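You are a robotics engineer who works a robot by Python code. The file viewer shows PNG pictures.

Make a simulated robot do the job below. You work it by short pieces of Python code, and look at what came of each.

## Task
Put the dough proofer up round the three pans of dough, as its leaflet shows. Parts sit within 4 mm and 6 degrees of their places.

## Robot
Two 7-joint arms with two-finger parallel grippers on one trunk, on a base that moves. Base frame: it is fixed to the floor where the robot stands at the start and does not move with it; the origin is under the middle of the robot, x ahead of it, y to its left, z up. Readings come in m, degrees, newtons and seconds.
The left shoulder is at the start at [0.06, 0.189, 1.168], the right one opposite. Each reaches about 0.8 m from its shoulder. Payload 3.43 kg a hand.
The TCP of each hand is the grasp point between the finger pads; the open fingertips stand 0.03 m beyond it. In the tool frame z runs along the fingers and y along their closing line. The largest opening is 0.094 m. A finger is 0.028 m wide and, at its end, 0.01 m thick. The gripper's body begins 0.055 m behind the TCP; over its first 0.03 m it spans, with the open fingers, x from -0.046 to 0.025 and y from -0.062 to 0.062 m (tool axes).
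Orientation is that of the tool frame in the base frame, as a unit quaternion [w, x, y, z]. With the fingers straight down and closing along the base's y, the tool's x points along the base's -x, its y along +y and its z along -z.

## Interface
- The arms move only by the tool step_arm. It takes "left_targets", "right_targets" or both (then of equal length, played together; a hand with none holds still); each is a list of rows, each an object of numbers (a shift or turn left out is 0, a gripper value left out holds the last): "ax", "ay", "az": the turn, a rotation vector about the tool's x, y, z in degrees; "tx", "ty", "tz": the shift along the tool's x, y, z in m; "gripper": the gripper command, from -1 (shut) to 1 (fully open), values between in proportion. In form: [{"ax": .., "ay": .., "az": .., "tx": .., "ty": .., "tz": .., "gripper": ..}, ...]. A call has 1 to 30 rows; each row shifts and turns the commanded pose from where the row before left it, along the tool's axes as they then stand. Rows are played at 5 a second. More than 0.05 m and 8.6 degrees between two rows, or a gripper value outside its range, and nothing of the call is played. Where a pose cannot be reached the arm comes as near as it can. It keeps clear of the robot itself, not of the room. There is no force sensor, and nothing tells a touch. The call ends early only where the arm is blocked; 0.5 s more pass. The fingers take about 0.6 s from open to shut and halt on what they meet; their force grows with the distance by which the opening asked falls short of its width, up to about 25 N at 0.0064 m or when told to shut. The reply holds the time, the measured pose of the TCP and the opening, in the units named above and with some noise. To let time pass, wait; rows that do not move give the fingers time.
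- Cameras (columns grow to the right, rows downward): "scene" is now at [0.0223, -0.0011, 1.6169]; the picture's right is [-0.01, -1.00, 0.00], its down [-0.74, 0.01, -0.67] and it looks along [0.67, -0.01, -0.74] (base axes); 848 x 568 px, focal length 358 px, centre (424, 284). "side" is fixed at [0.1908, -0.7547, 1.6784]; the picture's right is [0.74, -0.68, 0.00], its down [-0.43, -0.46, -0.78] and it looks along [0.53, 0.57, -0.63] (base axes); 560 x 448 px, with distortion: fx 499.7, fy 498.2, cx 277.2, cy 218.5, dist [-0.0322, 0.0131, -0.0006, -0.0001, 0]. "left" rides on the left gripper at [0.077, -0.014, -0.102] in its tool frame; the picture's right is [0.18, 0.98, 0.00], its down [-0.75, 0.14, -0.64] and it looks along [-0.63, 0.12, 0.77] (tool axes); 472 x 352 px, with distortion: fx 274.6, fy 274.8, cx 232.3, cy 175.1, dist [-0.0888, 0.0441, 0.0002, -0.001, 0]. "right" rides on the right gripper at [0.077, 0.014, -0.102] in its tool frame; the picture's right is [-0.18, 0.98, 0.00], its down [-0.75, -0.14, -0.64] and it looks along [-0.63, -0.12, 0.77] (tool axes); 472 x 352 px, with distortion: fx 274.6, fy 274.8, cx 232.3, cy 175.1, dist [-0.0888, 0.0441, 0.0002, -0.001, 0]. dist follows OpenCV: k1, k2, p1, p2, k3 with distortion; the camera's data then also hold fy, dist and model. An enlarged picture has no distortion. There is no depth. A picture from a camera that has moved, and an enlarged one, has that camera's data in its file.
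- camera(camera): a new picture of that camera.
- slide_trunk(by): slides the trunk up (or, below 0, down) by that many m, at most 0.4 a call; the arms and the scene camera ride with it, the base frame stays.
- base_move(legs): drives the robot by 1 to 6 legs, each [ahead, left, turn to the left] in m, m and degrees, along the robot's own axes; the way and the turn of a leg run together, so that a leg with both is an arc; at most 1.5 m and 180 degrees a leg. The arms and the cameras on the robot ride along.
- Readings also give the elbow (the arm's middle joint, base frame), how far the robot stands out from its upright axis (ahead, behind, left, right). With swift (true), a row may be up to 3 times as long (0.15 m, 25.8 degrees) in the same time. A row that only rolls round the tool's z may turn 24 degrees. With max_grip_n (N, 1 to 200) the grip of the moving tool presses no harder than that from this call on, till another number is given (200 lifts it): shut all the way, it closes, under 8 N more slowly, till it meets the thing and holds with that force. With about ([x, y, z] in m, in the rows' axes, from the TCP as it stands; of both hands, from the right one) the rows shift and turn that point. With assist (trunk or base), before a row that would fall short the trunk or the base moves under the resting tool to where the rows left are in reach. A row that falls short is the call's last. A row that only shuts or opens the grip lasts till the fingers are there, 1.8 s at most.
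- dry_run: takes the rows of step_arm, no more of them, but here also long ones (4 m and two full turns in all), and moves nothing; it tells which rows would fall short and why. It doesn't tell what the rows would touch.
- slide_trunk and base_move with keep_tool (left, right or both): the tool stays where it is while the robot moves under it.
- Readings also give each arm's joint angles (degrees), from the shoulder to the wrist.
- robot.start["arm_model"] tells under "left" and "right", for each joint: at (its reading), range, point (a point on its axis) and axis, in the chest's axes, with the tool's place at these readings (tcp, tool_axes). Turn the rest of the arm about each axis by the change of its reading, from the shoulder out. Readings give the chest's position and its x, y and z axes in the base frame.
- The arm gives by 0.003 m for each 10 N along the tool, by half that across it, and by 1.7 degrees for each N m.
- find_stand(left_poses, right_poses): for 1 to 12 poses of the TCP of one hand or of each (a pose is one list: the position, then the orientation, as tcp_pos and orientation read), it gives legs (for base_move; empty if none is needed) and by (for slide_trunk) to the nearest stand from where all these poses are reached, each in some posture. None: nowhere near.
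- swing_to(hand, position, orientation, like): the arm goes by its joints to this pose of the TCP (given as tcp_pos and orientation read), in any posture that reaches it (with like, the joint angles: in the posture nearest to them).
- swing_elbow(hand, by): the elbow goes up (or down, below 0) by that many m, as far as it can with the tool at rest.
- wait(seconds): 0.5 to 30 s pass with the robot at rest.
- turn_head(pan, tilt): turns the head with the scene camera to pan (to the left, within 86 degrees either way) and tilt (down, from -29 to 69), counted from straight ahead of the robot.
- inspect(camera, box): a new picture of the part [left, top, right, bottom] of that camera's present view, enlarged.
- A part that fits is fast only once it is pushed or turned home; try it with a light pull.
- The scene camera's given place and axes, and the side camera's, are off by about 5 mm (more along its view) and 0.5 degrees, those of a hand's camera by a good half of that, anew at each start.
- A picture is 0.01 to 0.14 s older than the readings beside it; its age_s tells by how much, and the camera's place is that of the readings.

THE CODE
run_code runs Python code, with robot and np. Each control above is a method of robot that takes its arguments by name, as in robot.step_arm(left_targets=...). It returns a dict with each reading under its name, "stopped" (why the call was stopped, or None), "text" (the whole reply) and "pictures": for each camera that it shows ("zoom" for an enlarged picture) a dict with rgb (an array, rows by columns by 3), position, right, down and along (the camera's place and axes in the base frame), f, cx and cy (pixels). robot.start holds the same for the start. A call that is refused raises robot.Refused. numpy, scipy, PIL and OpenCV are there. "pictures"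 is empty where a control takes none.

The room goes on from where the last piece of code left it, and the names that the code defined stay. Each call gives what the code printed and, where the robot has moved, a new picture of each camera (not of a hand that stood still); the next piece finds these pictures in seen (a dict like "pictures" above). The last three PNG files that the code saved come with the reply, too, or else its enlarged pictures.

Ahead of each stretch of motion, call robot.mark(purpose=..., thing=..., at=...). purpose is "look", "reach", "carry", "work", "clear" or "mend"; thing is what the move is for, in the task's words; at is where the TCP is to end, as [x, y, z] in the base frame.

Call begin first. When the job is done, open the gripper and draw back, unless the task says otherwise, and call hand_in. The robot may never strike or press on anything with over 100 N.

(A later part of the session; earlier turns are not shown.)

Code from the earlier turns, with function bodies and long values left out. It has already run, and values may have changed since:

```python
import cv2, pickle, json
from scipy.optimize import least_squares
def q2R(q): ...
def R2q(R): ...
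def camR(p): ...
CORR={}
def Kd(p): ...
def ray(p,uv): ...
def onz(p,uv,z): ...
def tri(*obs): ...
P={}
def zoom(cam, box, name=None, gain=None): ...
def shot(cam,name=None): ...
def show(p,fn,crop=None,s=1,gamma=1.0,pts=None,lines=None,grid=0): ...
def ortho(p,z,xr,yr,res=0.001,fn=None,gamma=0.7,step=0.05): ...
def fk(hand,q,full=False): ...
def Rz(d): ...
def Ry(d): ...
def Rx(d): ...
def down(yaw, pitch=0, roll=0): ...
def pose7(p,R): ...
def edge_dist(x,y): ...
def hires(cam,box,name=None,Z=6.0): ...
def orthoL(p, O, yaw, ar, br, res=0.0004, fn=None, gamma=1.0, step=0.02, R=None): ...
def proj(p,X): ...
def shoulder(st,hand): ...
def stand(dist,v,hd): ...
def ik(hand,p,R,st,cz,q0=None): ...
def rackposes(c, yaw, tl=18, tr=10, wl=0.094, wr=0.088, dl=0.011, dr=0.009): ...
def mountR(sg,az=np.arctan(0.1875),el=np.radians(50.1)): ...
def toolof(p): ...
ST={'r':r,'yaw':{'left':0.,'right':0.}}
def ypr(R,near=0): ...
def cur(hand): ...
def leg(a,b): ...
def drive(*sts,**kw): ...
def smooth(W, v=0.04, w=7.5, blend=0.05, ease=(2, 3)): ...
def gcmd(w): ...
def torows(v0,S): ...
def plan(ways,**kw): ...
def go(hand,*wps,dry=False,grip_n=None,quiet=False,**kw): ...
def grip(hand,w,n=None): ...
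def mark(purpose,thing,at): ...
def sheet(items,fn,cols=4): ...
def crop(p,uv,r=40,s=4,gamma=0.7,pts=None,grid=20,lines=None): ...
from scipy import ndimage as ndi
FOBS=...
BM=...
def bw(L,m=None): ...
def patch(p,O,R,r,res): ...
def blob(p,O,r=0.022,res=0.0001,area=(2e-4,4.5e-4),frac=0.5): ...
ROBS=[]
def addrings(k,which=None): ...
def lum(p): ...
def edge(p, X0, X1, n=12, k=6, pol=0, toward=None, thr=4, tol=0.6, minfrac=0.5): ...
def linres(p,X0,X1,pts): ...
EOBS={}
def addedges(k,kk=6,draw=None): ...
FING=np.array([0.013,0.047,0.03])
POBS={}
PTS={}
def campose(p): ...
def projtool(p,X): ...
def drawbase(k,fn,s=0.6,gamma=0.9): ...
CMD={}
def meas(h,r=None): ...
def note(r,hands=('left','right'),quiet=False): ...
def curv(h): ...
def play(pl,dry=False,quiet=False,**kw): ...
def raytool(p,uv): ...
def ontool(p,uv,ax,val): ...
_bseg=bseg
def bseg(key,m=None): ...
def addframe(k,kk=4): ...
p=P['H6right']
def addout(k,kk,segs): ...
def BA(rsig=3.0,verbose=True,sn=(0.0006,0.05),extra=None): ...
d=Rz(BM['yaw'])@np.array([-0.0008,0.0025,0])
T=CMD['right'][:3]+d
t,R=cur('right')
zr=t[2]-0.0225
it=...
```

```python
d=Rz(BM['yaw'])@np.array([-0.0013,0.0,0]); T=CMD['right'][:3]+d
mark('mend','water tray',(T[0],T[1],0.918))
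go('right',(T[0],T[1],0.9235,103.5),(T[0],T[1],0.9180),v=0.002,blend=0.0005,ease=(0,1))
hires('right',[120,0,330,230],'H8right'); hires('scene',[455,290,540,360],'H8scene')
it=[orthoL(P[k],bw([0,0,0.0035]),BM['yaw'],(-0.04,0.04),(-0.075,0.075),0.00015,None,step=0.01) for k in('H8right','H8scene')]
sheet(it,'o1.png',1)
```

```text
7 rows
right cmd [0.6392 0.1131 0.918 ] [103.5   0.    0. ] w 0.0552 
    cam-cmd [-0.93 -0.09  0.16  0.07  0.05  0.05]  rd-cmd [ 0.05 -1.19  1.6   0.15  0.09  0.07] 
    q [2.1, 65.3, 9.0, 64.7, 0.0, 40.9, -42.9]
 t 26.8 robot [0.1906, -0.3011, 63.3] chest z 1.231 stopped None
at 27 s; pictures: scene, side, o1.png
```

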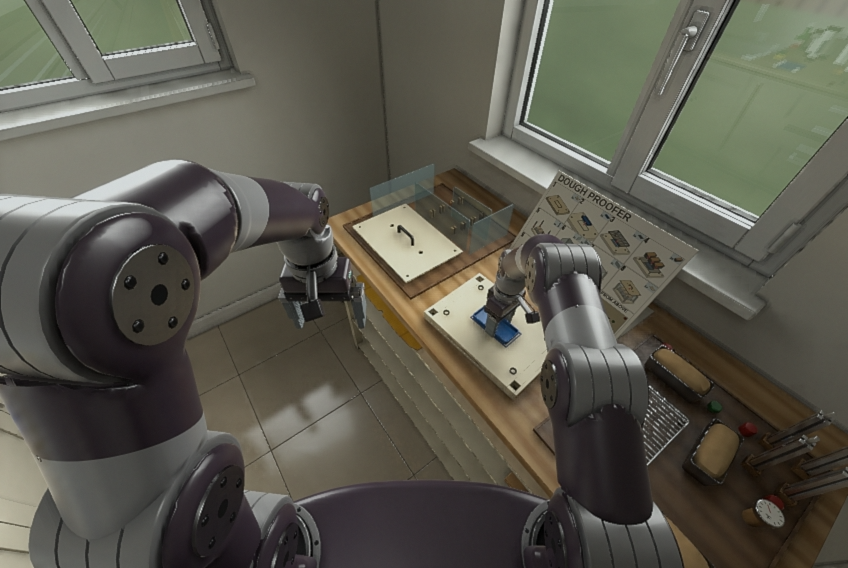

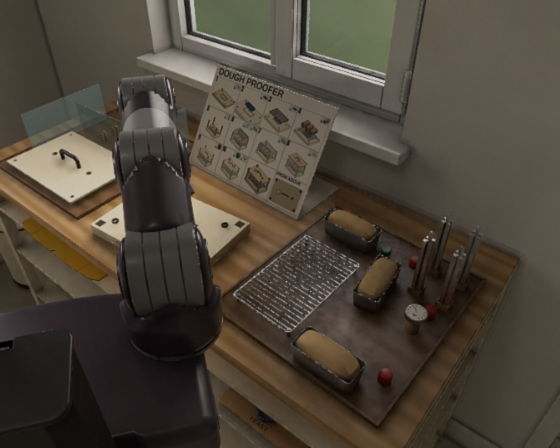

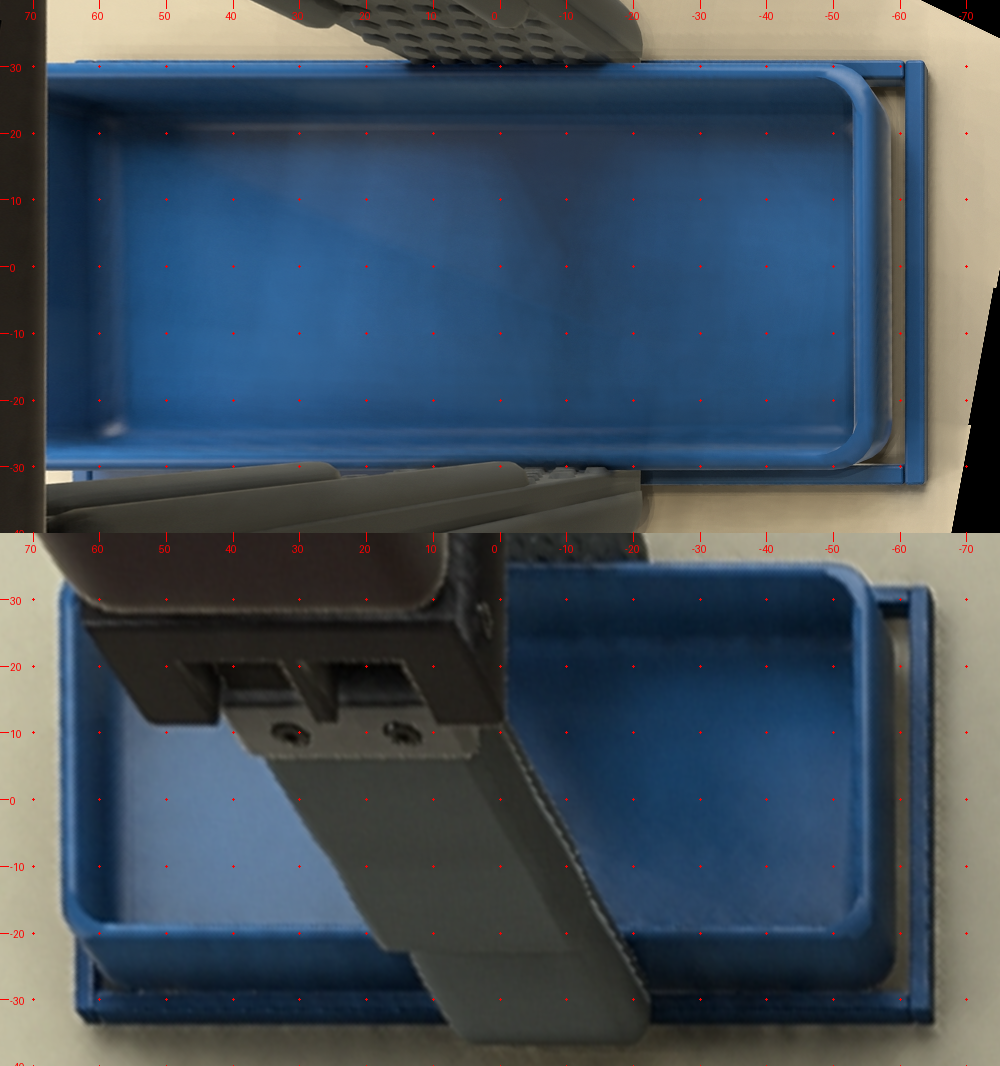

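```python
mark('clear','water tray',(CMD['right'][0],CMD['right'][1],0.97))
grip('right',0.075)
go('right',(None,None,0.975,None,None,None,0.094),v=0.03,ease=(1,0))
hires('scene',[415,265,730,500],'H9scene'); hires('right',[0,0,472,230],'H9right')
it=[orthoL(P[k],(0.742,-0.229,0.882),6.5,(-0.14,0.14),(-0.095,0.095),0.0003,None,gamma=0.7) for k in('H0side','H1right')]
sheet(it,'o1.png',2)
show(P['H9right'],'o2.png',s=0.45)
```

```text
right cmd [0.6392 0.1131 0.918 ] [103.5   0.    0. ] w 0.0753 
    cam-cmd [-0.88 -0.86 -0.67  0.11 -0.04  0.07]  rd-cmd [ 0.85 -1.59  0.7   0.15 -0.07  0.09] 
    q [2.1, 65.6, 8.9, 64.4, 0.0, 41.1, -42.9]
 t 27.4 robot [0.1905, -0.3011, 63.3] chest z 1.2309 stopped None
3 rows
right cmd [0.6392 0.1131 0.975 ] [103.5   0.    0. ] w 0.094 
    cam-cmd [ 1.12  1.47 -0.49  0.06  0.09  0.08]  rd-cmd [ 1.15 -0.09  2.3   0.15 -0.07  0.09] 
    q [2.2, 58.3, 8.0, 68.0, 0.0, 45.7, -43.0]
 t 28.6 robot [0.1905, -0.3011, 63.3] chest z 1.2309 stopped None
at 29 s; pictures: scene, right, side, o1.png, o2.png
```

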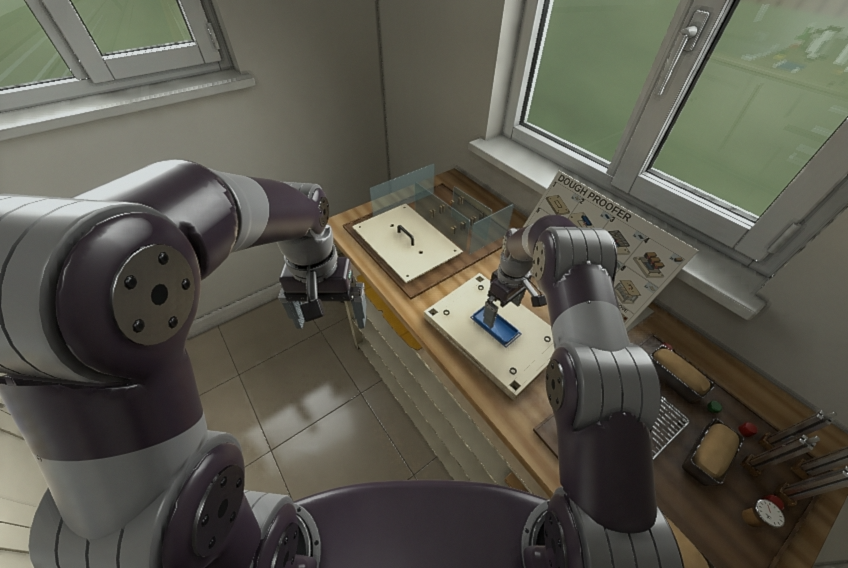

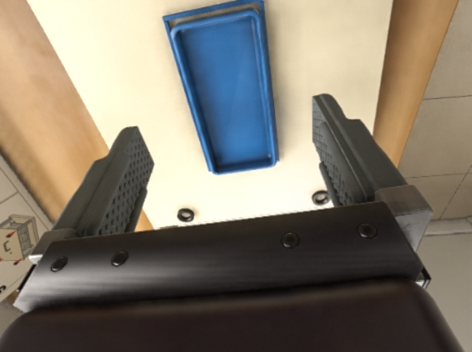

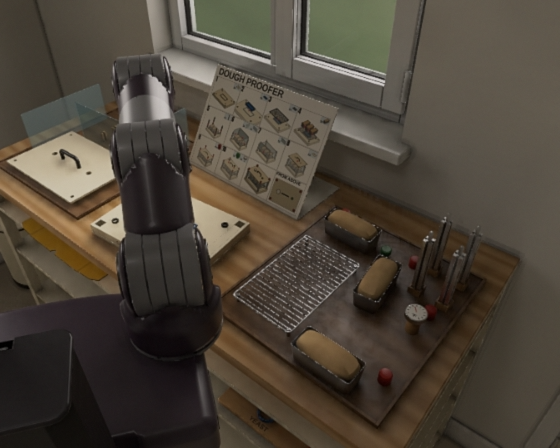

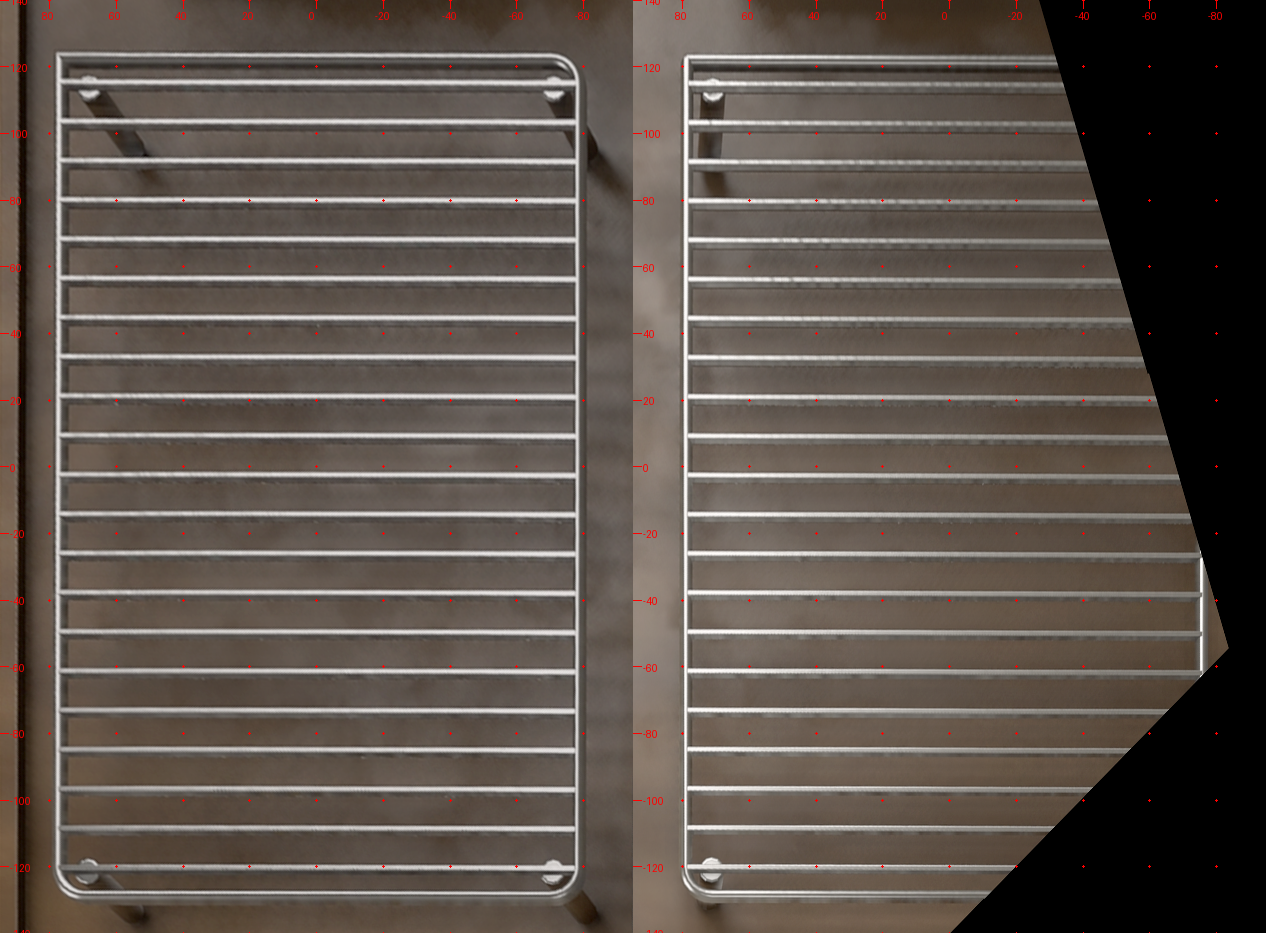

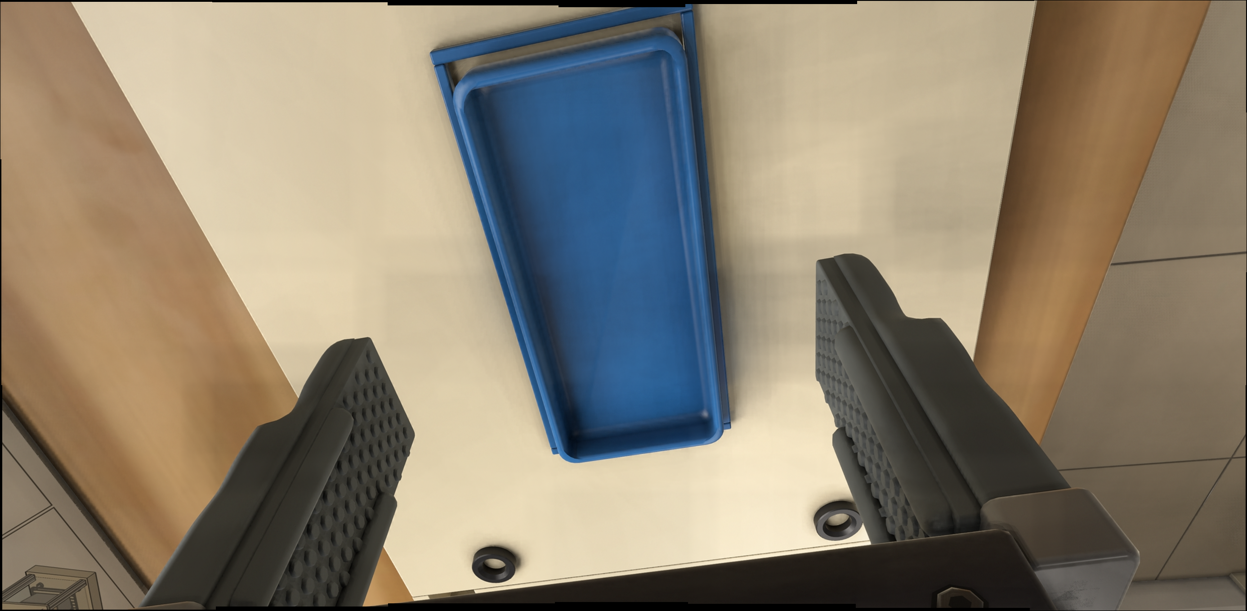

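```python
def match(kref,X,ks,r=0.008,sr=0.007,res=0.0001,name=None,minc=0.6):
    X=np.array(X,float); T,_=patch(P[kref],X,np.eye(3),r,res); T=T.mean(2).astype(np.float32); obs=[(kref,proj(P[kref],X)[0])]; out=[]
    T=T-ndi.gaussian_filter(T,25)
    for k in ks:
        S,_=patch(P[k],X,np.eye(3),r+sr,res); S=S.mean(2).astype(np.float32); S=S-ndi.gaussian_filter(S,25)
        M=cv2.matchTemplate(S,T,cv2.TM_CCOEFF_NORMED); i,j=np.unravel_index(M.argmax(),M.shape)
        d=(np.array([i,j])-(np.array(M.shape)-1)/2)*res; out.append((k,round(float(M.max()),2),(d*1000).round(1).tolist()))
        if M.max()>minc: obs.append((k,proj(P[k],X+np.r_[d,0])[0]))
    print(name,out)
    if name and len(obs)>1: POBS[name]=obs; PTS.pop(name,None)
    return obs
X,e=tri((P['H0side'],(2358,1562)),(P['H6sceneb'],(664,858)),(P['H2right'],(383,405))); print('dial',X,e)
DIAL=X
match('H2right',X,['H0side','H6sceneb'],r=0.014,name='dial')
match('H2right',X+[-0.011,0.002,0],['H0side','H6sceneb','H3right'],r=0.005,sr=0.004,name='dialF')
for n,u,w in[('lidFR',(407,750),(322,876)),('lidBR',(692,600),(657,692)),('lidBL',(388,342),(310,508)),('lidR',(487,610),(420,736)),('lidL',(313,450),(219,619))]:
    X,e=tri((P['H1scene'],u),(P['H0side'],w)); print(n,X,e)
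it=[]
for k in('H0side','H0scene','H0left','H1scene'):
    it.append(orthoL(P[k],(0.595,0.56,0.8625),8,(-0.13,0.13),(-0.18,0.18),0.0006,None))
sheet(it,'o1.png',2)
it=addrings('H9right'); E=addedges('H9right',10); print([e[0] for e in E]); E=addframe('H9right',10)
EOBS['H9right']=[e for e in E if e[0][0]=='out' or (e[0][0]=='fo' and not(e[0][3]==1 and e[0][4]==1))]
EOBS['H6right']=[e for e in EOBS['H6right'] if e[0][0]!='fi']
show(P['H9right'],'o2.png',s=0.45,lines=[e for key,e in EOBS['H9right']])
```

```text
dial [ 0.8259 -0.4711  0.9133] [0.0012 0.0004 0.0011]
dial [('H0side', 0.94, [-1.6, -1.1]), ('H6sceneb', 0.95, [-1.1, -1.0])]
dialF [('H0side', 0.93, [-1.7, -1.1]), ('H6sceneb', 0.93, [-1.1, -1.0]), ('H3right', 0.98, [-1.9, 0.1])]
lidFR [0.5114 0.4025 0.8762] [0.0002 0.0002]
lidBR [0.6975 0.4294 0.8793] [0.0001 0.0001]
lidBL [0.6515 0.7146 0.8798] [0.0001 0.0001]
lidR [0.5953 0.4749 0.8778] [0.0001 0.0001]
lidL [0.5688 0.6433 0.8774] [0.0004 0.0004]
H9right 1 1 [1101.9 1253.8] 368
[('out', 0, 0, 0, -1), ('out', 0, 0, 0, 1)]
at 29 s; pictures: o1.png, o2.png
```

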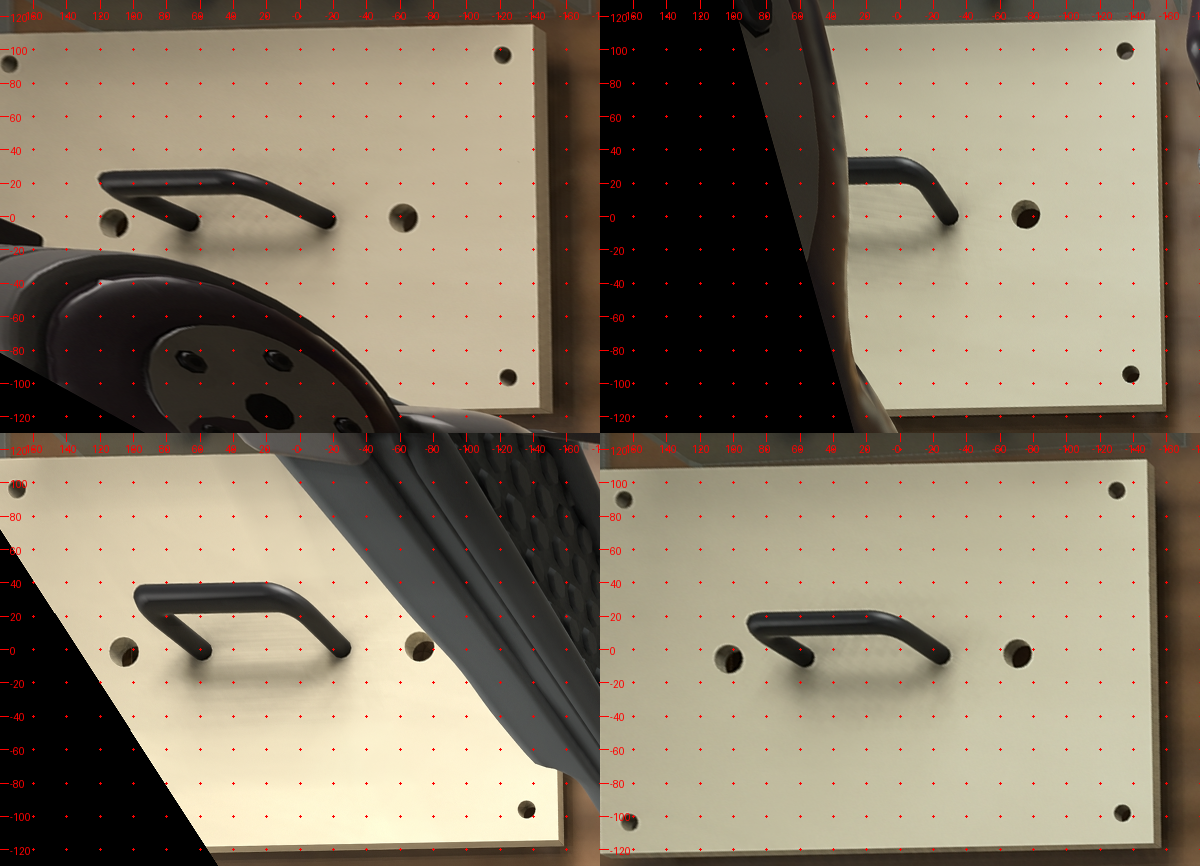

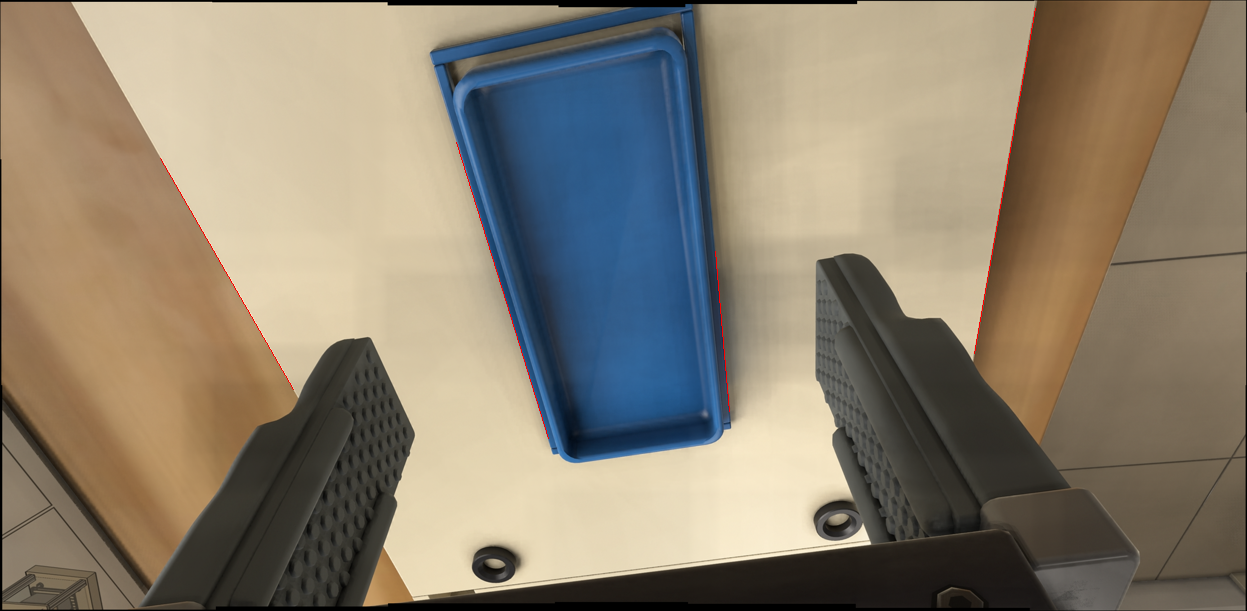

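```python
def circ(p,X,r0,sr=0.0015,pol=1,res=0.00005,its=2,tol=0.00015,arc=None):
    # rim of a horizontal circle near X; pol>0: brighter outside. returns centre (on X's plane), radius, share of inliers
    X=np.array(X,float); L=lum(p)
    for _ in range(its):
        th=np.linspace(0,2*np.pi,48,endpoint=False) if arc is None else np.radians(np.linspace(*arc,36)); rs=np.arange(max(r0-sr,0.0003),r0+sr,res)
        W=X+np.stack([np.outer(np.cos(th),rs),np.outer(np.sin(th),rs),np.zeros((len(th),len(rs)))],2)
        uv=proj(p,W.reshape(-1,3)); I=np.stack([ndi.map_coordinates(L[...,c],[uv[:,1],uv[:,0]],order=1).reshape(len(th),-1) for c in range(3)],2)
        g=ndi.gaussian_filter1d(I,2,axis=1,order=1); g=g.mean(2)*pol if pol else np.linalg.norm(g,axis=2)
        rr=rs[g.argmax(1)]; Q=np.stack([rr*np.cos(th),rr*np.sin(th)],1); best=None; rng=np.random.default_rng(0)
        def fit(Q):
            s=np.linalg.lstsq(np.c_[2*Q,np.ones(len(Q))],(Q**2).sum(1),rcond=None)[0]; return s[:2],np.sqrt(max(s[2]+s[:2]@s[:2],0))
        for i in range(200):
            c,r=fit(Q[rng.choice(len(Q),3,replace=False)]); m=np.abs(np.linalg.norm(Q-c,axis=1)-r)<tol
            if abs(r-r0)<sr and(best is None or m.sum()>best.sum()): best=m
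        if best is None: return None
        c,r=fit(Q[best]); X=X+np.r_[c,0]; r0=r; sr=max(sr*0.6,0.0006)
    return X,r,best.mean()
LH={'lidFR':((0.5114,0.4025),0.005),'lidBR':((0.6975,0.4294),0.005),'lidBL':((0.6515,0.7146),0.005),'lidR':((0.5953,0.4749),0.0085),'lidL':((0.5688,0.6433),0.0085)}
for n,(xy,r0) in LH.items():
    obs=[]
    for k in('H0side','H0scene','H0left','H1scene'):
        if k=='H0scene' and n in('lidBL','lidL') or k=='H0left' and n in('lidR','lidBR'): continue
        c=circ(P[k],np.r_[xy,0.878],r0,sr=0.003,tol=0.0003,its=3)
        print(n,k,c)
        if c and c[2]>0.7: obs.append((k,proj(P[k],c[0])[0]))
    if len(obs)>1: POBS[n]=obs
c=circ(P['H9right'],onz(P['H9right'],(1862,1152),BM['z']+0.0025),0.0085,sr=0.002)
ROBS.append(('H9right',(-1,1),np.array([1861.,1155.])))
BA(sn=(0.0007,0.05))
```

```text
lidFR H0side (array([0.5108, 0.4006, 0.878 ]), np.float64(0.004962823884806417), np.float64(1.0))
lidFR H0scene (array([0.5106, 0.4016, 0.878 ]), np.float64(0.005027582360506093), np.float64(1.0))
lidFR H0left (array([0.5106, 0.4014, 0.878 ]), np.float64(0.005106108316631045), np.float64(1.0))
lidFR H1scene (array([0.5107, 0.4012, 0.878 ]), np.float64(0.004924239443829459), np.float64(0.9791666666666666))
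lidBR H0side (array([0.6982, 0.4303, 0.878 ]), np.float64(0.004966692149988882), np.float64(0.9791666666666666))
lidBR H0scene (array([0.6981, 0.4313, 0.878 ]), np.float64(0.005038839819200599), np.float64(1.0))
lidBR H1scene (array([0.6982, 0.4309, 0.878 ]), np.float64(0.004946048006693417), np.float64(1.0))
lidBL H0side (array([0.6525, 0.7172, 0.878 ]), np.float64(0.005019334709250165), np.float64(0.8958333333333334))
lidBL H0left (array([0.6523, 0.7178, 0.878 ]), np.float64(0.0050261177811569396), np.float64(0.9791666666666666))
lidBL H1scene (array([0.6524, 0.7173, 0.878 ]), np.float64(0.004905511557718697), np.float64(0.9166666666666666))
lidR H0side (array([0.5951, 0.4749, 0.878 ]), np.float64(0.008405766396844242), np.float64(0.9791666666666666))
lidR H0scene (array([0.5951, 0.4758, 0.878 ]), np.float64(0.008400319391582504), np.float64(1.0))
lidR H1scene (array([0.595 , 0.4754, 0.878 ]), np.float64(0.008261463725062455), np.float64(1.0))
lidL H0side (array([0.5683, 0.6432, 0.878 ]), np.float64(0.008382465149904967), np.float64(0.8958333333333334))
lidL H0left (array([0.5682, 0.6437, 0.878 ]), np.float64(0.008451494048514726), np.float64(1.0))
lidL H1scene (array([0.5682, 0.6432, 0.878 ]), np.float64(0.00826048380638515), np.float64(0.9375))
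scene [-2.74  3.69 -0.33] [-0.067  0.252 -0.365] +- [1.  0.9 1.6] [0.04 0.06 0.05]
side [-1.1   1.9   0.64] [-0.217  0.106  0.006] +- [1.3 1.  1.8] [0.04 0.06 0.04]
left [ 2.2  -0.43 -5.59] [0.06  0.229 0.203] +- [0.2 0.4 1.2] [0.08 0.07 0.05]
right [ 2.92 -0.75 -2.95] [-0.054  0.152  0.021] +- [0.2 0.4 1.2] [0.06 0.06 0.06]
{'x': (0.63782, 0.00042), 'y': (0.12132, 0.00056), 'z': (0.88281, 0.00109), 'yaw': (13.41029, 0.05787), 'A': (0.11263, 0.00014), 'B': (0.16288, 0.00019), 'sa': (0.09497, 0.00012), 'sb': (0.14505, 0.00017), 'hs': (0.0104, 2e-05), 'ra': (0.06999, 0.0003), 'rb': (0.11822, 0.00032), 'fa': (0.02926, 9e-05), 'fb': (0.06126, 0.0001), 'fw': (0.00261, 0.00011), 'fh': (0.00383, 0.00014)}
fing [0.0137 0.0479 0.03  ] cost 67.59733506287486
H0left [-0.12 -0.5  -0.91] [-0.014  0.013 -0.013]
H0scene [-0.88  0.06  0.36] [-0.03   0.021 -0.004]
H1left [-0.39  0.24 -0.16] [0.019 0.02  0.001]
H1right [0.31 1.27 0.11] [-0.004  0.004  0.059]
H1scene [ 0.31  0.06 -0.17] [ 0.002 -0.003  0.002]
H2right [-0.68  0.02 -0.37] [-0.001  0.011  0.002]
H2scene [-0.    0.16 -0.03] [ 0.002  0.005 -0.006]
H3right [ 0.4  -0.47  0.16] [-0.003 -0.004 -0.004]
H6right [ 1.42 -0.72  0.65] [ 0.031 -0.008 -0.005]
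H6scene [ 0.    0.14 -0.16] [ 0.006  0.005 -0.004]
H6sceneb [-0.01  0.24 -0.07] [0.018 0.004 0.013]
H9right [-0.08 -0.32  0.58] [-0.01  -0.037  0.012]
H0side 44 edges; med px 0.16 max 0.9
H0scene 21 edges; med px 0.16 max 0.6
H0left 26 edges; med px 0.22 max 3.6
H1scene 20 edges; med px 0.11 max 0.4
H1right 27 edges; med px 0.16 max 0.8
H1left 1 edges; med px 0.35 max 0.4
H2scene 44 edges; med px 0.15 max 0.5
H6scene 19 edges; med px 0.1 max 0.5
H6right 4 edges; med px 0.3 max 0.7
H9right 5 edges; med px 0.2 max 0.8
dial [ 0.8261 -0.4705  0.9115] [0.1, 0.1, 0.1]
dialF [ 0.8149 -0.4685  0.9116] [0.1, 0.2, 0.1, 0.1]
lidFR [0.5112 0.4018 0.877 ] [0.1, 0.2, 0.1, 0.1]
lidBR [0.6987 0.4317 0.877 ] [0.1, 0.2, 0.1]
lidBL [0.6526 0.718  0.8772] [0.1, 0.2, 0.3]
lidR [0.5955 0.476  0.8771] [0.1, 0.2, 0.2]
lidL [0.5684 0.6436 0.8774] [0.1, 0.1, 0.3]
at 29 s; pictures: none, as the robot has not moved
```

```python
RC=np.array([0.7395,-0.2288,0.882])
it=[]
for k in('H0side','H0scene','H1scene','H1right'):
    for a,b in[(0.118,0.07),(-0.118,0.07),(0.118,-0.07)]:
        it.append(orthoL(P[k],RC+Rz(6.5)@np.array([a,b,0]),6.5,(-0.03,0.015),(-0.02,0.025),0.00015,None,gamma=0.7,step=0.005))
sheet([it[3*j+i] for i in range(3) for j in range(4)],'o1.png',4)
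rp=rackposes(RC,6.5)
def rackv(c,yaw,tl=18,tr=10,gl=0.0,gr=0.0,wr=0.094):
    rp=rackposes(np.array(c),yaw,tl,tr,0.094,wr); a=Rz(yaw)[:,0]
    return {'left':np.r_[rp['left'][0]-a*gl,yaw+90,0,-tl],'right':np.r_[rp['right'][0]+a*gr,yaw+90,0,tr]}
hv=rackv(RC+[0,0,0.04],6.5,gl=0.008,gr=0.008); print(hv)
ways={'left':[(0.48,-0.07,1.12,85,0,-10),tuple(hv['left']+[0,0,0.04,0,0,0]),tuple(hv['left'])],
      'right':[(0.76,-0.05,1.02,100,0,5),tuple(hv['right']+[0,0,0.04,0,0,0]),tuple(hv['right'])]}
r=play(plan(ways,blend=[0.12,0.03]),dry=True)
```

```text
{'left': array([  0.6444,  -0.2396,   0.9546,  96.5   ,   0.    , -18.    ]), 'right': array([ 0.8308, -0.2184,  0.9508, 96.5   ,  0.    , 10.    ])}
18 rows; dry: left hand would fall short: row 15 (row 15: the arm would meet the other arm; short by 0.017 m and 1.0 degrees; no clear posture reaches the last pose from here; it does with the base 0.1 m ahead and 0.0 to the left and the trunk moved by -0.15; with assist the robot looks for a place from which the rows are in reach)
at 29 s; pictures: scene, side, o1.png
```

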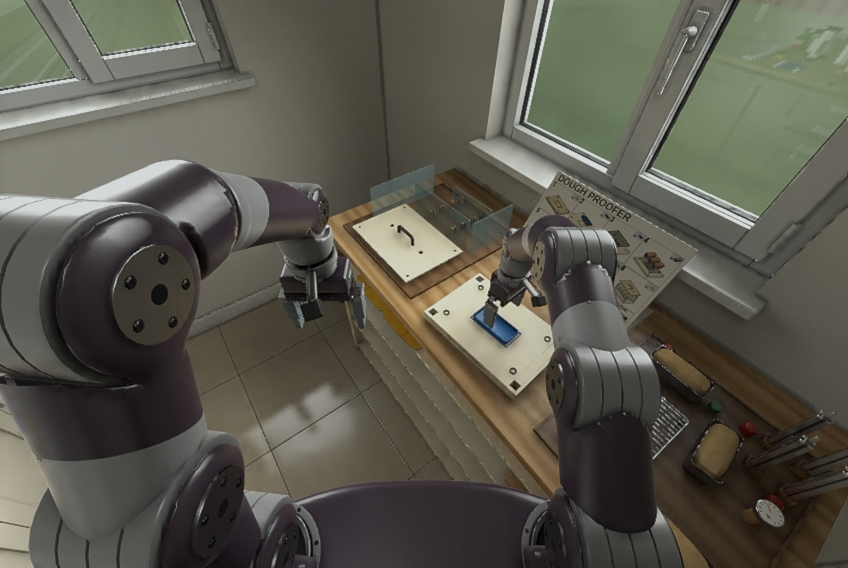

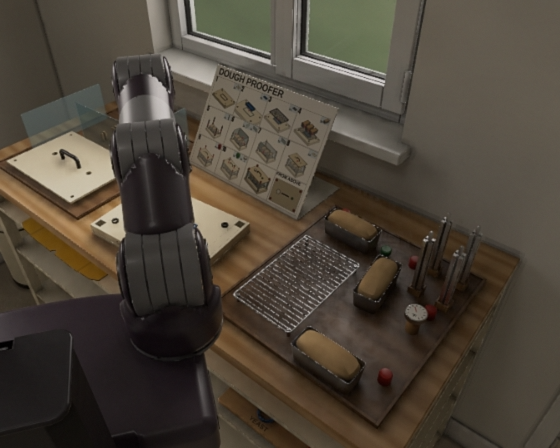

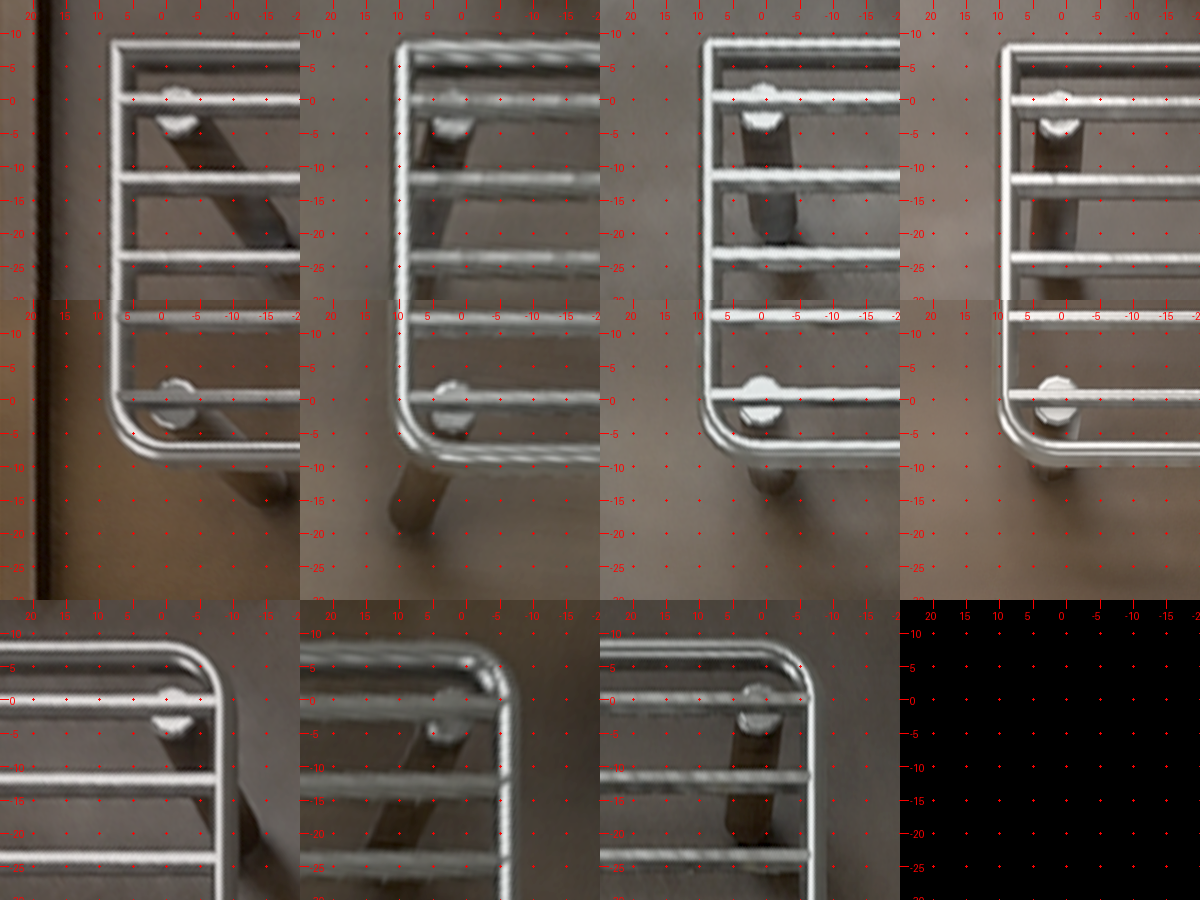

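```python
RC=np.array([0.7406,-0.2276,0.8795])
def armpts(hand,v,st,cz,j3=None):
    # planar solution; returns joints' points (world), q, ok
    R=down(*v[3:6]); w=v[:3]-0.205*R[:,2]; S=shoulder(st,hand)+[0,0,cz]
    d=w-S; r=np.hypot(d[0],d[1]); u=np.array([d[0],d[1],0])/r; best=None
    for j3 in ([np.clip(10+(0.53-r)*90,-10,40)]+list(np.arange(20,-15,-3.))):
        b=np.radians(j3+12.3); L1=np.hypot(0.159+0.1625*np.cos(b),0.1625*np.sin(b)); L2=0.2727; D=np.hypot(r,d[2])
        if D>L1+L2-0.002: continue
        a=np.arctan2(d[2],r)+np.arccos((L1**2+D*D-L2**2)/(2*L1*D)); E=S+L1*(u*np.cos(a)+[0,0,np.sin(a)])
        a1=a+np.arctan2(0.1625*np.sin(b),0.159+0.1625*np.cos(b)); M=S+0.159*(u*np.cos(a1)+[0,0,np.sin(a1)])
        fp=np.arctan2((w-E)[2],(w-E)@u)-np.radians(7.4); fd=u*np.cos(fp)+[0,0,np.sin(fp)]
        j6=np.degrees(np.arccos(fd@R[:,2]))
        if best is None or j6<best[1]: best=(np.array([S,M,E,w,v[:3]-0.06*R[:,2]]),j6,D)
        if j6<53: break
    return best
def segd(A,B):
    t=np.linspace(0,1,12)[:,None]
    a=np.vstack([A[i]+t*(A[i+1]-A[i]) for i in range(len(A)-1)]); b=np.vstack([B[i]+t*(B[i+1]-B[i]) for i in range(len(B)-1)])
    return np.linalg.norm(a[:,None]-b[None],axis=2).min()
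def evalrack(st,cz,c,yaw,dzs=(0,0.05),tl=18,tr=10):
    out=[]
    for dz in dzs:
        hv=rackv(c+[0,0,dz],yaw,tl,tr,gl=0.006,gr=0.006); A=armpts('left',hv['left'],st,cz); B=armpts('right',hv['right'],st,cz)
        if A is None or B is None: return None
        out.append((segd(A[0],B[0]),A[1],B[1],A[2],B[2]))
    out=np.array(out); return out[:,0].min(),*out[:,1:].max(0)
now=(0.191,-0.302,62.8)
for dz in(0,0.04,0.08): print(dz,np.round(evalrack(now,1.231,RC,6.5,(dz,)),3))
res=[]
for hd in(40,45,50,55,60,65,70):
    for v in np.arange(-0.5,-0.15,0.025):
        for cz in(1.19,1.23,1.27,1.31):
            st=stand(0.325,v,hd); e=evalrack(st,cz,RC,6.5)
            if e and max(e[1],e[2])<53 and max(e[3],e[4])<0.582: res.append((e[0],hd,v,cz,*e[1:]))
res.sort(reverse=True)
for x in res[:15]: print(np.round(x,3))
```

```text
0 [ 0.111 31.592 46.708  0.555  0.509]
0.04 [ 0.103 33.378 49.467  0.547  0.501]
0.08 [ 0.096 36.206 52.73   0.543  0.496]
[ 0.188 65.    -0.5    1.31  22.086 52.927  0.552  0.564]
[ 0.182 60.    -0.475  1.31  18.484 52.843  0.539  0.565]
[ 0.181 70.    -0.5    1.31  26.311 50.106  0.565  0.554]
[ 0.178 65.    -0.475  1.31  21.931 50.328  0.552  0.555]
[ 0.178 65.    -0.5    1.27  23.766 52.873  0.539  0.551]
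[ 0.176 60.    -0.45   1.31  18.871 50.925  0.541  0.556]
[ 0.175 70.    -0.5    1.27  27.231 51.802  0.552  0.541]
[ 0.174 55.    -0.45   1.31  15.672 52.974  0.528  0.568]
[ 0.173 65.    -0.475  1.27  23.62  52.012  0.539  0.541]
[ 0.172 55.    -0.425  1.31  16.576 51.907  0.531  0.559]
[ 0.171 60.    -0.45   1.27  20.791 52.565  0.527  0.543]
[ 0.169 70.    -0.475  1.31  25.901 47.871  0.564  0.545]
[ 0.168 65.    -0.45   1.31  22.17  48.181  0.553  0.546]
[ 0.165 60.    -0.425  1.31  19.645 48.855  0.543  0.549]
[ 0.165 70.    -0.5    1.23  29.651 52.986  0.541  0.53 ]
at 29 s; pictures: none, as the robot has not moved
```

```python
def resync(before):
    # after the base or trunk has moved: carry the commanded poses along (rigid fit on all readings)
    A=[];B=[];dy=[]
    for h in('left','right'):
        a,b=meas(h); 
        for m in(a,b): A.append(CMD[h][:3]); B.append(m[:3]); dy.append((m[3]-CMD[h][3]-before+180)%360-180+before)
    dy=float(np.mean(dy)); A=np.array(A)@Rz(dy).T; t=(np.array(B)-A).mean(0)
    for h in CMD: CMD[h][:3]=Rz(dy)@CMD[h][:3]+t; CMD[h][3]+=dy
def drive(*sts,**kw):
    a=ROB.copy(); h0=a[2]; L=[]
    for b in sts: L.append(leg(a,b)); a=b
    r=robot.base_move(legs=L,**kw); ST['r']=r
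    resync(sts[-1][2]-h0); note(r); c=r['chest position']; ax=r['chest axes'][0]
    ROB[:]=[c[0],c[1],np.degrees(np.arctan2(ax[1],ax[0]))]
    print(' ROB',ROB,'edge dist',round(edge_dist(*ROB[:2]),4),'stands out',r['stands out']); return r
def trunk(by):
    r=robot.slide_trunk(by=by); ST['r']=r
    for h in CMD: CMD[h][2]+=by
    note(r); return r
ROB=np.array([0.191,-0.302,62.8])
hv=rackv(RC,6.5); mark('reach','rack',hv['right'])
trunk(0.04)
drive(stand(0.327,-0.44,60))
hv=rackv(RC+[0,0,0.03],6.5,gl=0.008,gr=0.008)
ways={'left':[(0.48,-0.14,1.12,85,0,-10),tuple(hv['left']+[0,0,0.03,0,0,0]),tuple(hv['left'])],
      'right':[(0.76,-0.12,1.0,100,0,5),tuple(hv['right']+[0,0,0.03,0,0,0]),tuple(hv['right'])]}
r=play(plan(ways,blend=[0.12,0.03]),dry=True)
lo=rackv(RC,6.5)
r=play(plan({h:ways[h]+[tuple(lo[h])] for h in ways},blend=[0.12,0.03,0.01]),dry=True)
```

```text
left cmd [0.2307 0.1095 1.2434] [62.76  0.    0.  ] w 0.0942 
    cam-cmd [ 2.39  0.46 -1.69  0.05 -0.05  0.13]  rd-cmd [ 2.67  0.87 -1.25  0.01 -0.16 -0.04] 
    q [-6.5, 5.0, 7.8, 112.3, 0.0, 55.0, 6.5]
right cmd [0.6392 0.1131 1.015 ] [103.5   0.    0. ] w 0.094 
    cam-cmd [ 1.53  2.13 -0.3   0.11  0.02  0.11]  rd-cmd [ 1.25  0.11  0.    0.15 -0.07  0.09] 
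    q [2.2, 59.3, 5.6, 69.6, 0.0, 45.5, -43.0]
 t 29.7 robot [0.1905, -0.3011, 63.3] chest z 1.2692 stopped None
left cmd [ 0.2765 -0.0058  1.2436] [59.99  0.    0.  ] w 0.0942 
    cam-cmd [ 0.15  0.24 -0.49 -0.08 -0.04  0.06]  rd-cmd [ 0.73  0.4  -0.65  0.01 -0.2   0.11] 
    q [-6.4, 5.1, 7.7, 112.0, 0.0, 55.1, 6.4]
right cmd [ 0.6846 -0.022   1.0152] [100.73   0.     0.  ] w 0.094 
    cam-cmd [-0.69 -0.5   0.45  0.1  -0.09  0.12]  rd-cmd [-0.19 -0.14  0.7  -0.02 -0.07  0.09] 
    q [2.2, 59.4, 5.6, 69.5, 0.0, 45.6, -43.0]
 t 31.5 robot [0.2154, -0.4155, 60.2] chest z 1.2692 stopped None
 ROB [ 0.2183 -0.4134 59.9914] edge dist 0.3239 stands out [0.625, 0.255, 0.261, 0.27]
17 rows; dry: every row is in reach
17 rows; dry: every row is in reach
at 32 s; pictures: scene, right, left, side
```

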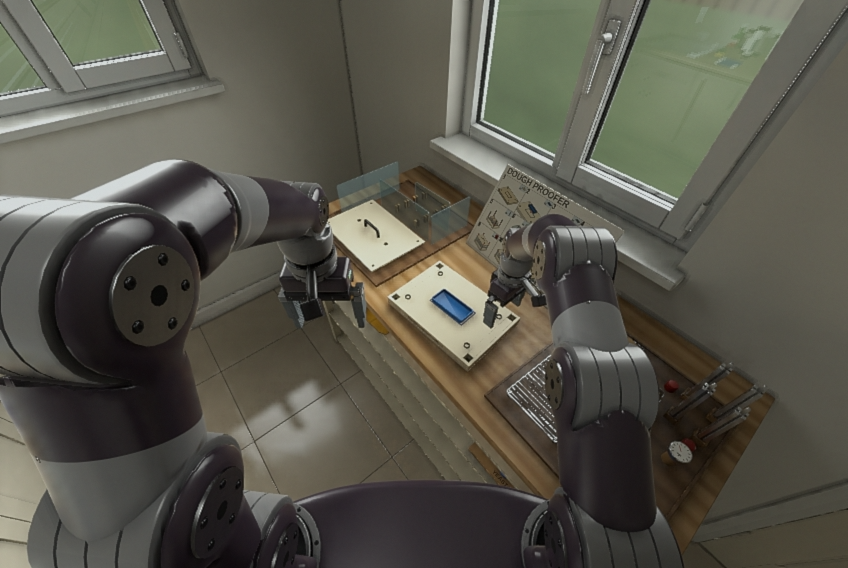

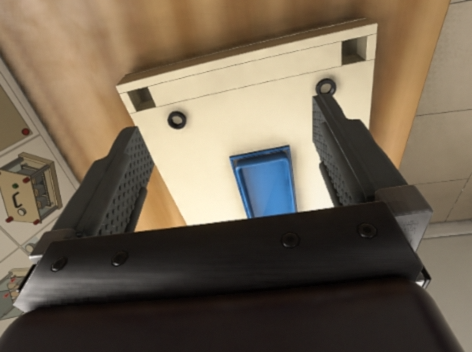

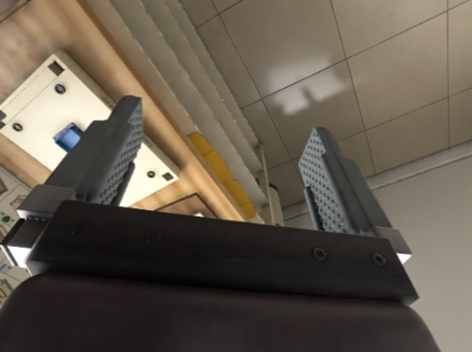

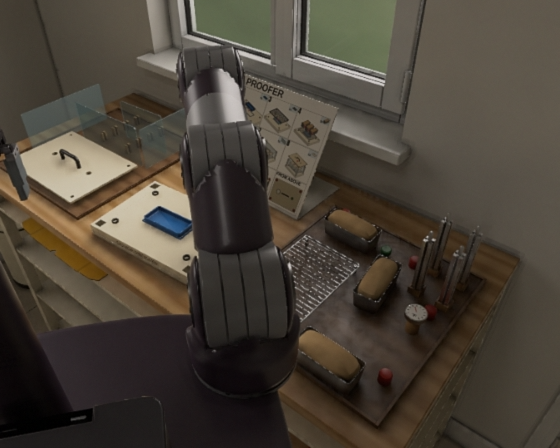

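```python
hires('right',[0,0,400,230],'H10right'); hires('left',[0,40,200,215],'H10left'); hires('scene',[660,350,780,480],'H10scene')
mark('reach','rack',lo['right'])
play(plan(ways,blend=[0.12,0.03]))
hires('right',[0,0,472,230],'H11right'); hires('left',[0,0,472,230],'H11left')
it=[orthoL(P[k],RC,6.5,(-0.15,0.15),(-0.10,0.10),0.0003,None,gamma=0.7) for k in('H11right','H11left')]
sheet(it,'o1.png',2)
```

```text
17 rows
left cmd [ 0.6455 -0.2384  0.9421] [ 96.5   0.  -18. ] w 0.0942 
    cam-cmd [-0.17 -1.38 -1.46  0.    0.17  0.11]  rd-cmd [-0.54 -0.67 -0.59  0.01  0.2  -0.02] 
    q [-57.6, 65.6, 12.7, 65.1, -4.4, 18.7, 98.0]
right cmd [ 0.8319 -0.2172  0.9383] [96.5  0.  10. ] w 0.094 
    cam-cmd [ 1.11 -0.99 -0.13 -0.09  0.12  0.11]  rd-cmd [ 1.63 -0.8   0.06  0.01  0.09  0.08] 
    q [31.9, 70.5, 6.9, 61.5, 4.7, 50.5, -71.7]
 t 36.1 robot [0.2154, -0.4153, 60.2] chest z 1.2704 stopped None
at 36 s; pictures: scene, right, left, side, o1.png
```

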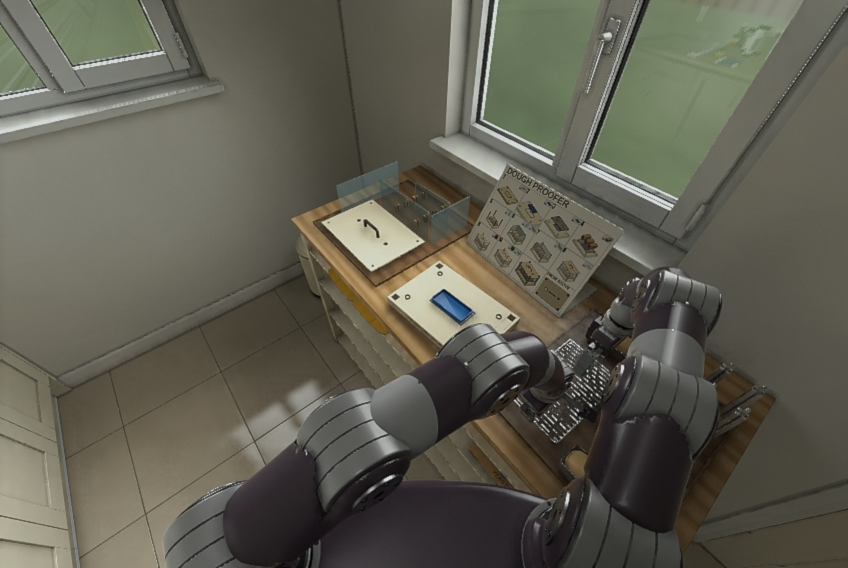

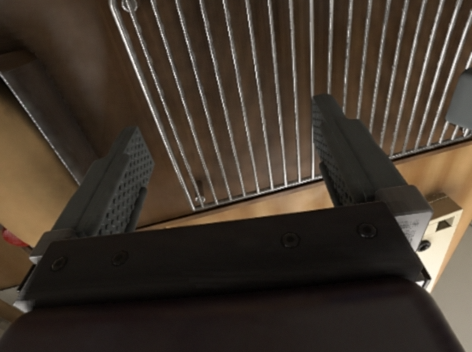

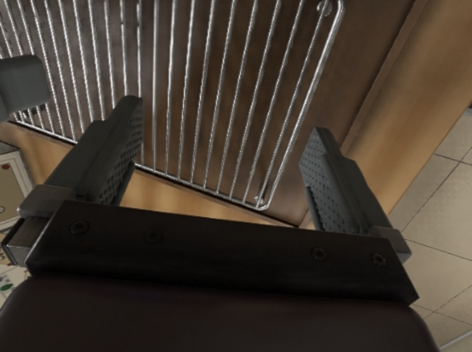

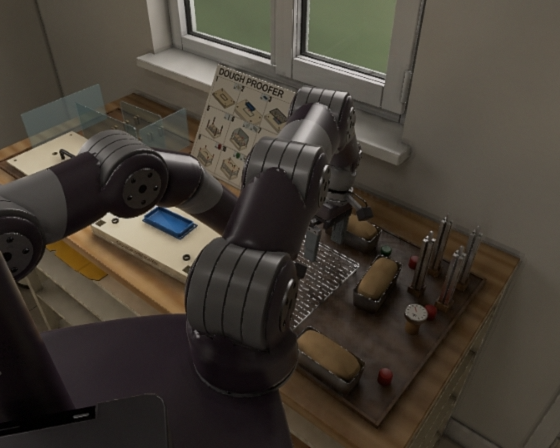

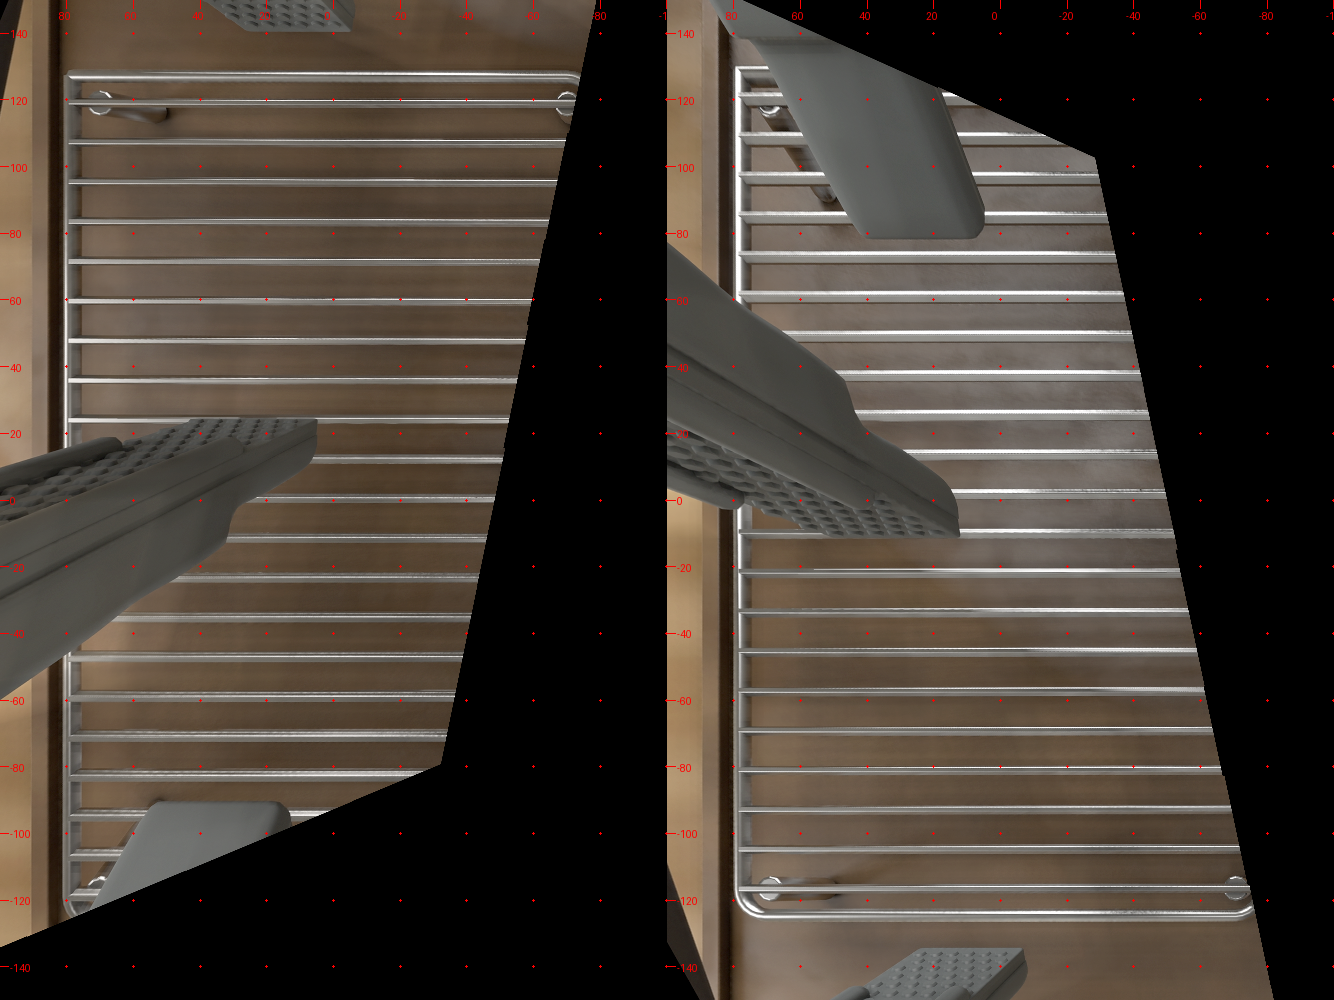

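```python
RC2=RC+Rz(6.5)@np.array([0.0015,-0.0007,0])
m=rackv(RC2+[0,0,0.002],6.5,gl=0.008,gr=0.007); lo=rackv(RC2,6.5,gl=0.002,gr=0.005)
lo['left'][2]+=0.001
mark('reach','rack',lo['right'])
play(plan({h:[tuple(m[h]),tuple(lo[h])] for h in m},v=0.01,blend=0.004))
hires('right',[60,0,472,230],'H12right'); hires('left',[0,0,420,230],'H12left')
show(P['H12right'],'o1.png',s=0.45,gamma=0.7); show(P['H12left'],'o2.png',s=0.45,gamma=0.7)
```

```text
6 rows
left cmd [ 0.6531 -0.2383  0.9131] [ 96.5   0.  -18. ] w 0.0942 
    cam-cmd [-1.1  -1.24 -0.17  0.05  0.11  0.24]  rd-cmd [ 0.03 -0.42 -0.29  0.02  0.21  0.14] 
    q [-57.6, 72.0, 11.3, 59.3, -4.2, 19.6, 97.9]
right cmd [ 0.8305 -0.2181  0.9083] [96.5  0.  10. ] w 0.094 
    cam-cmd [ 0.1   0.8  -1.01  0.04 -0.02  0.15]  rd-cmd [-0.36 -0.73 -0.44  0.01  0.09  0.08] 
    q [31.8, 74.8, 7.3, 58.7, 4.9, 48.7, -71.9]
 t 37.8 robot [0.2153, -0.4153, 60.2] chest z 1.2703 stopped None
at 38 s; pictures: scene, right, left, side, o1.png, o2.png
```

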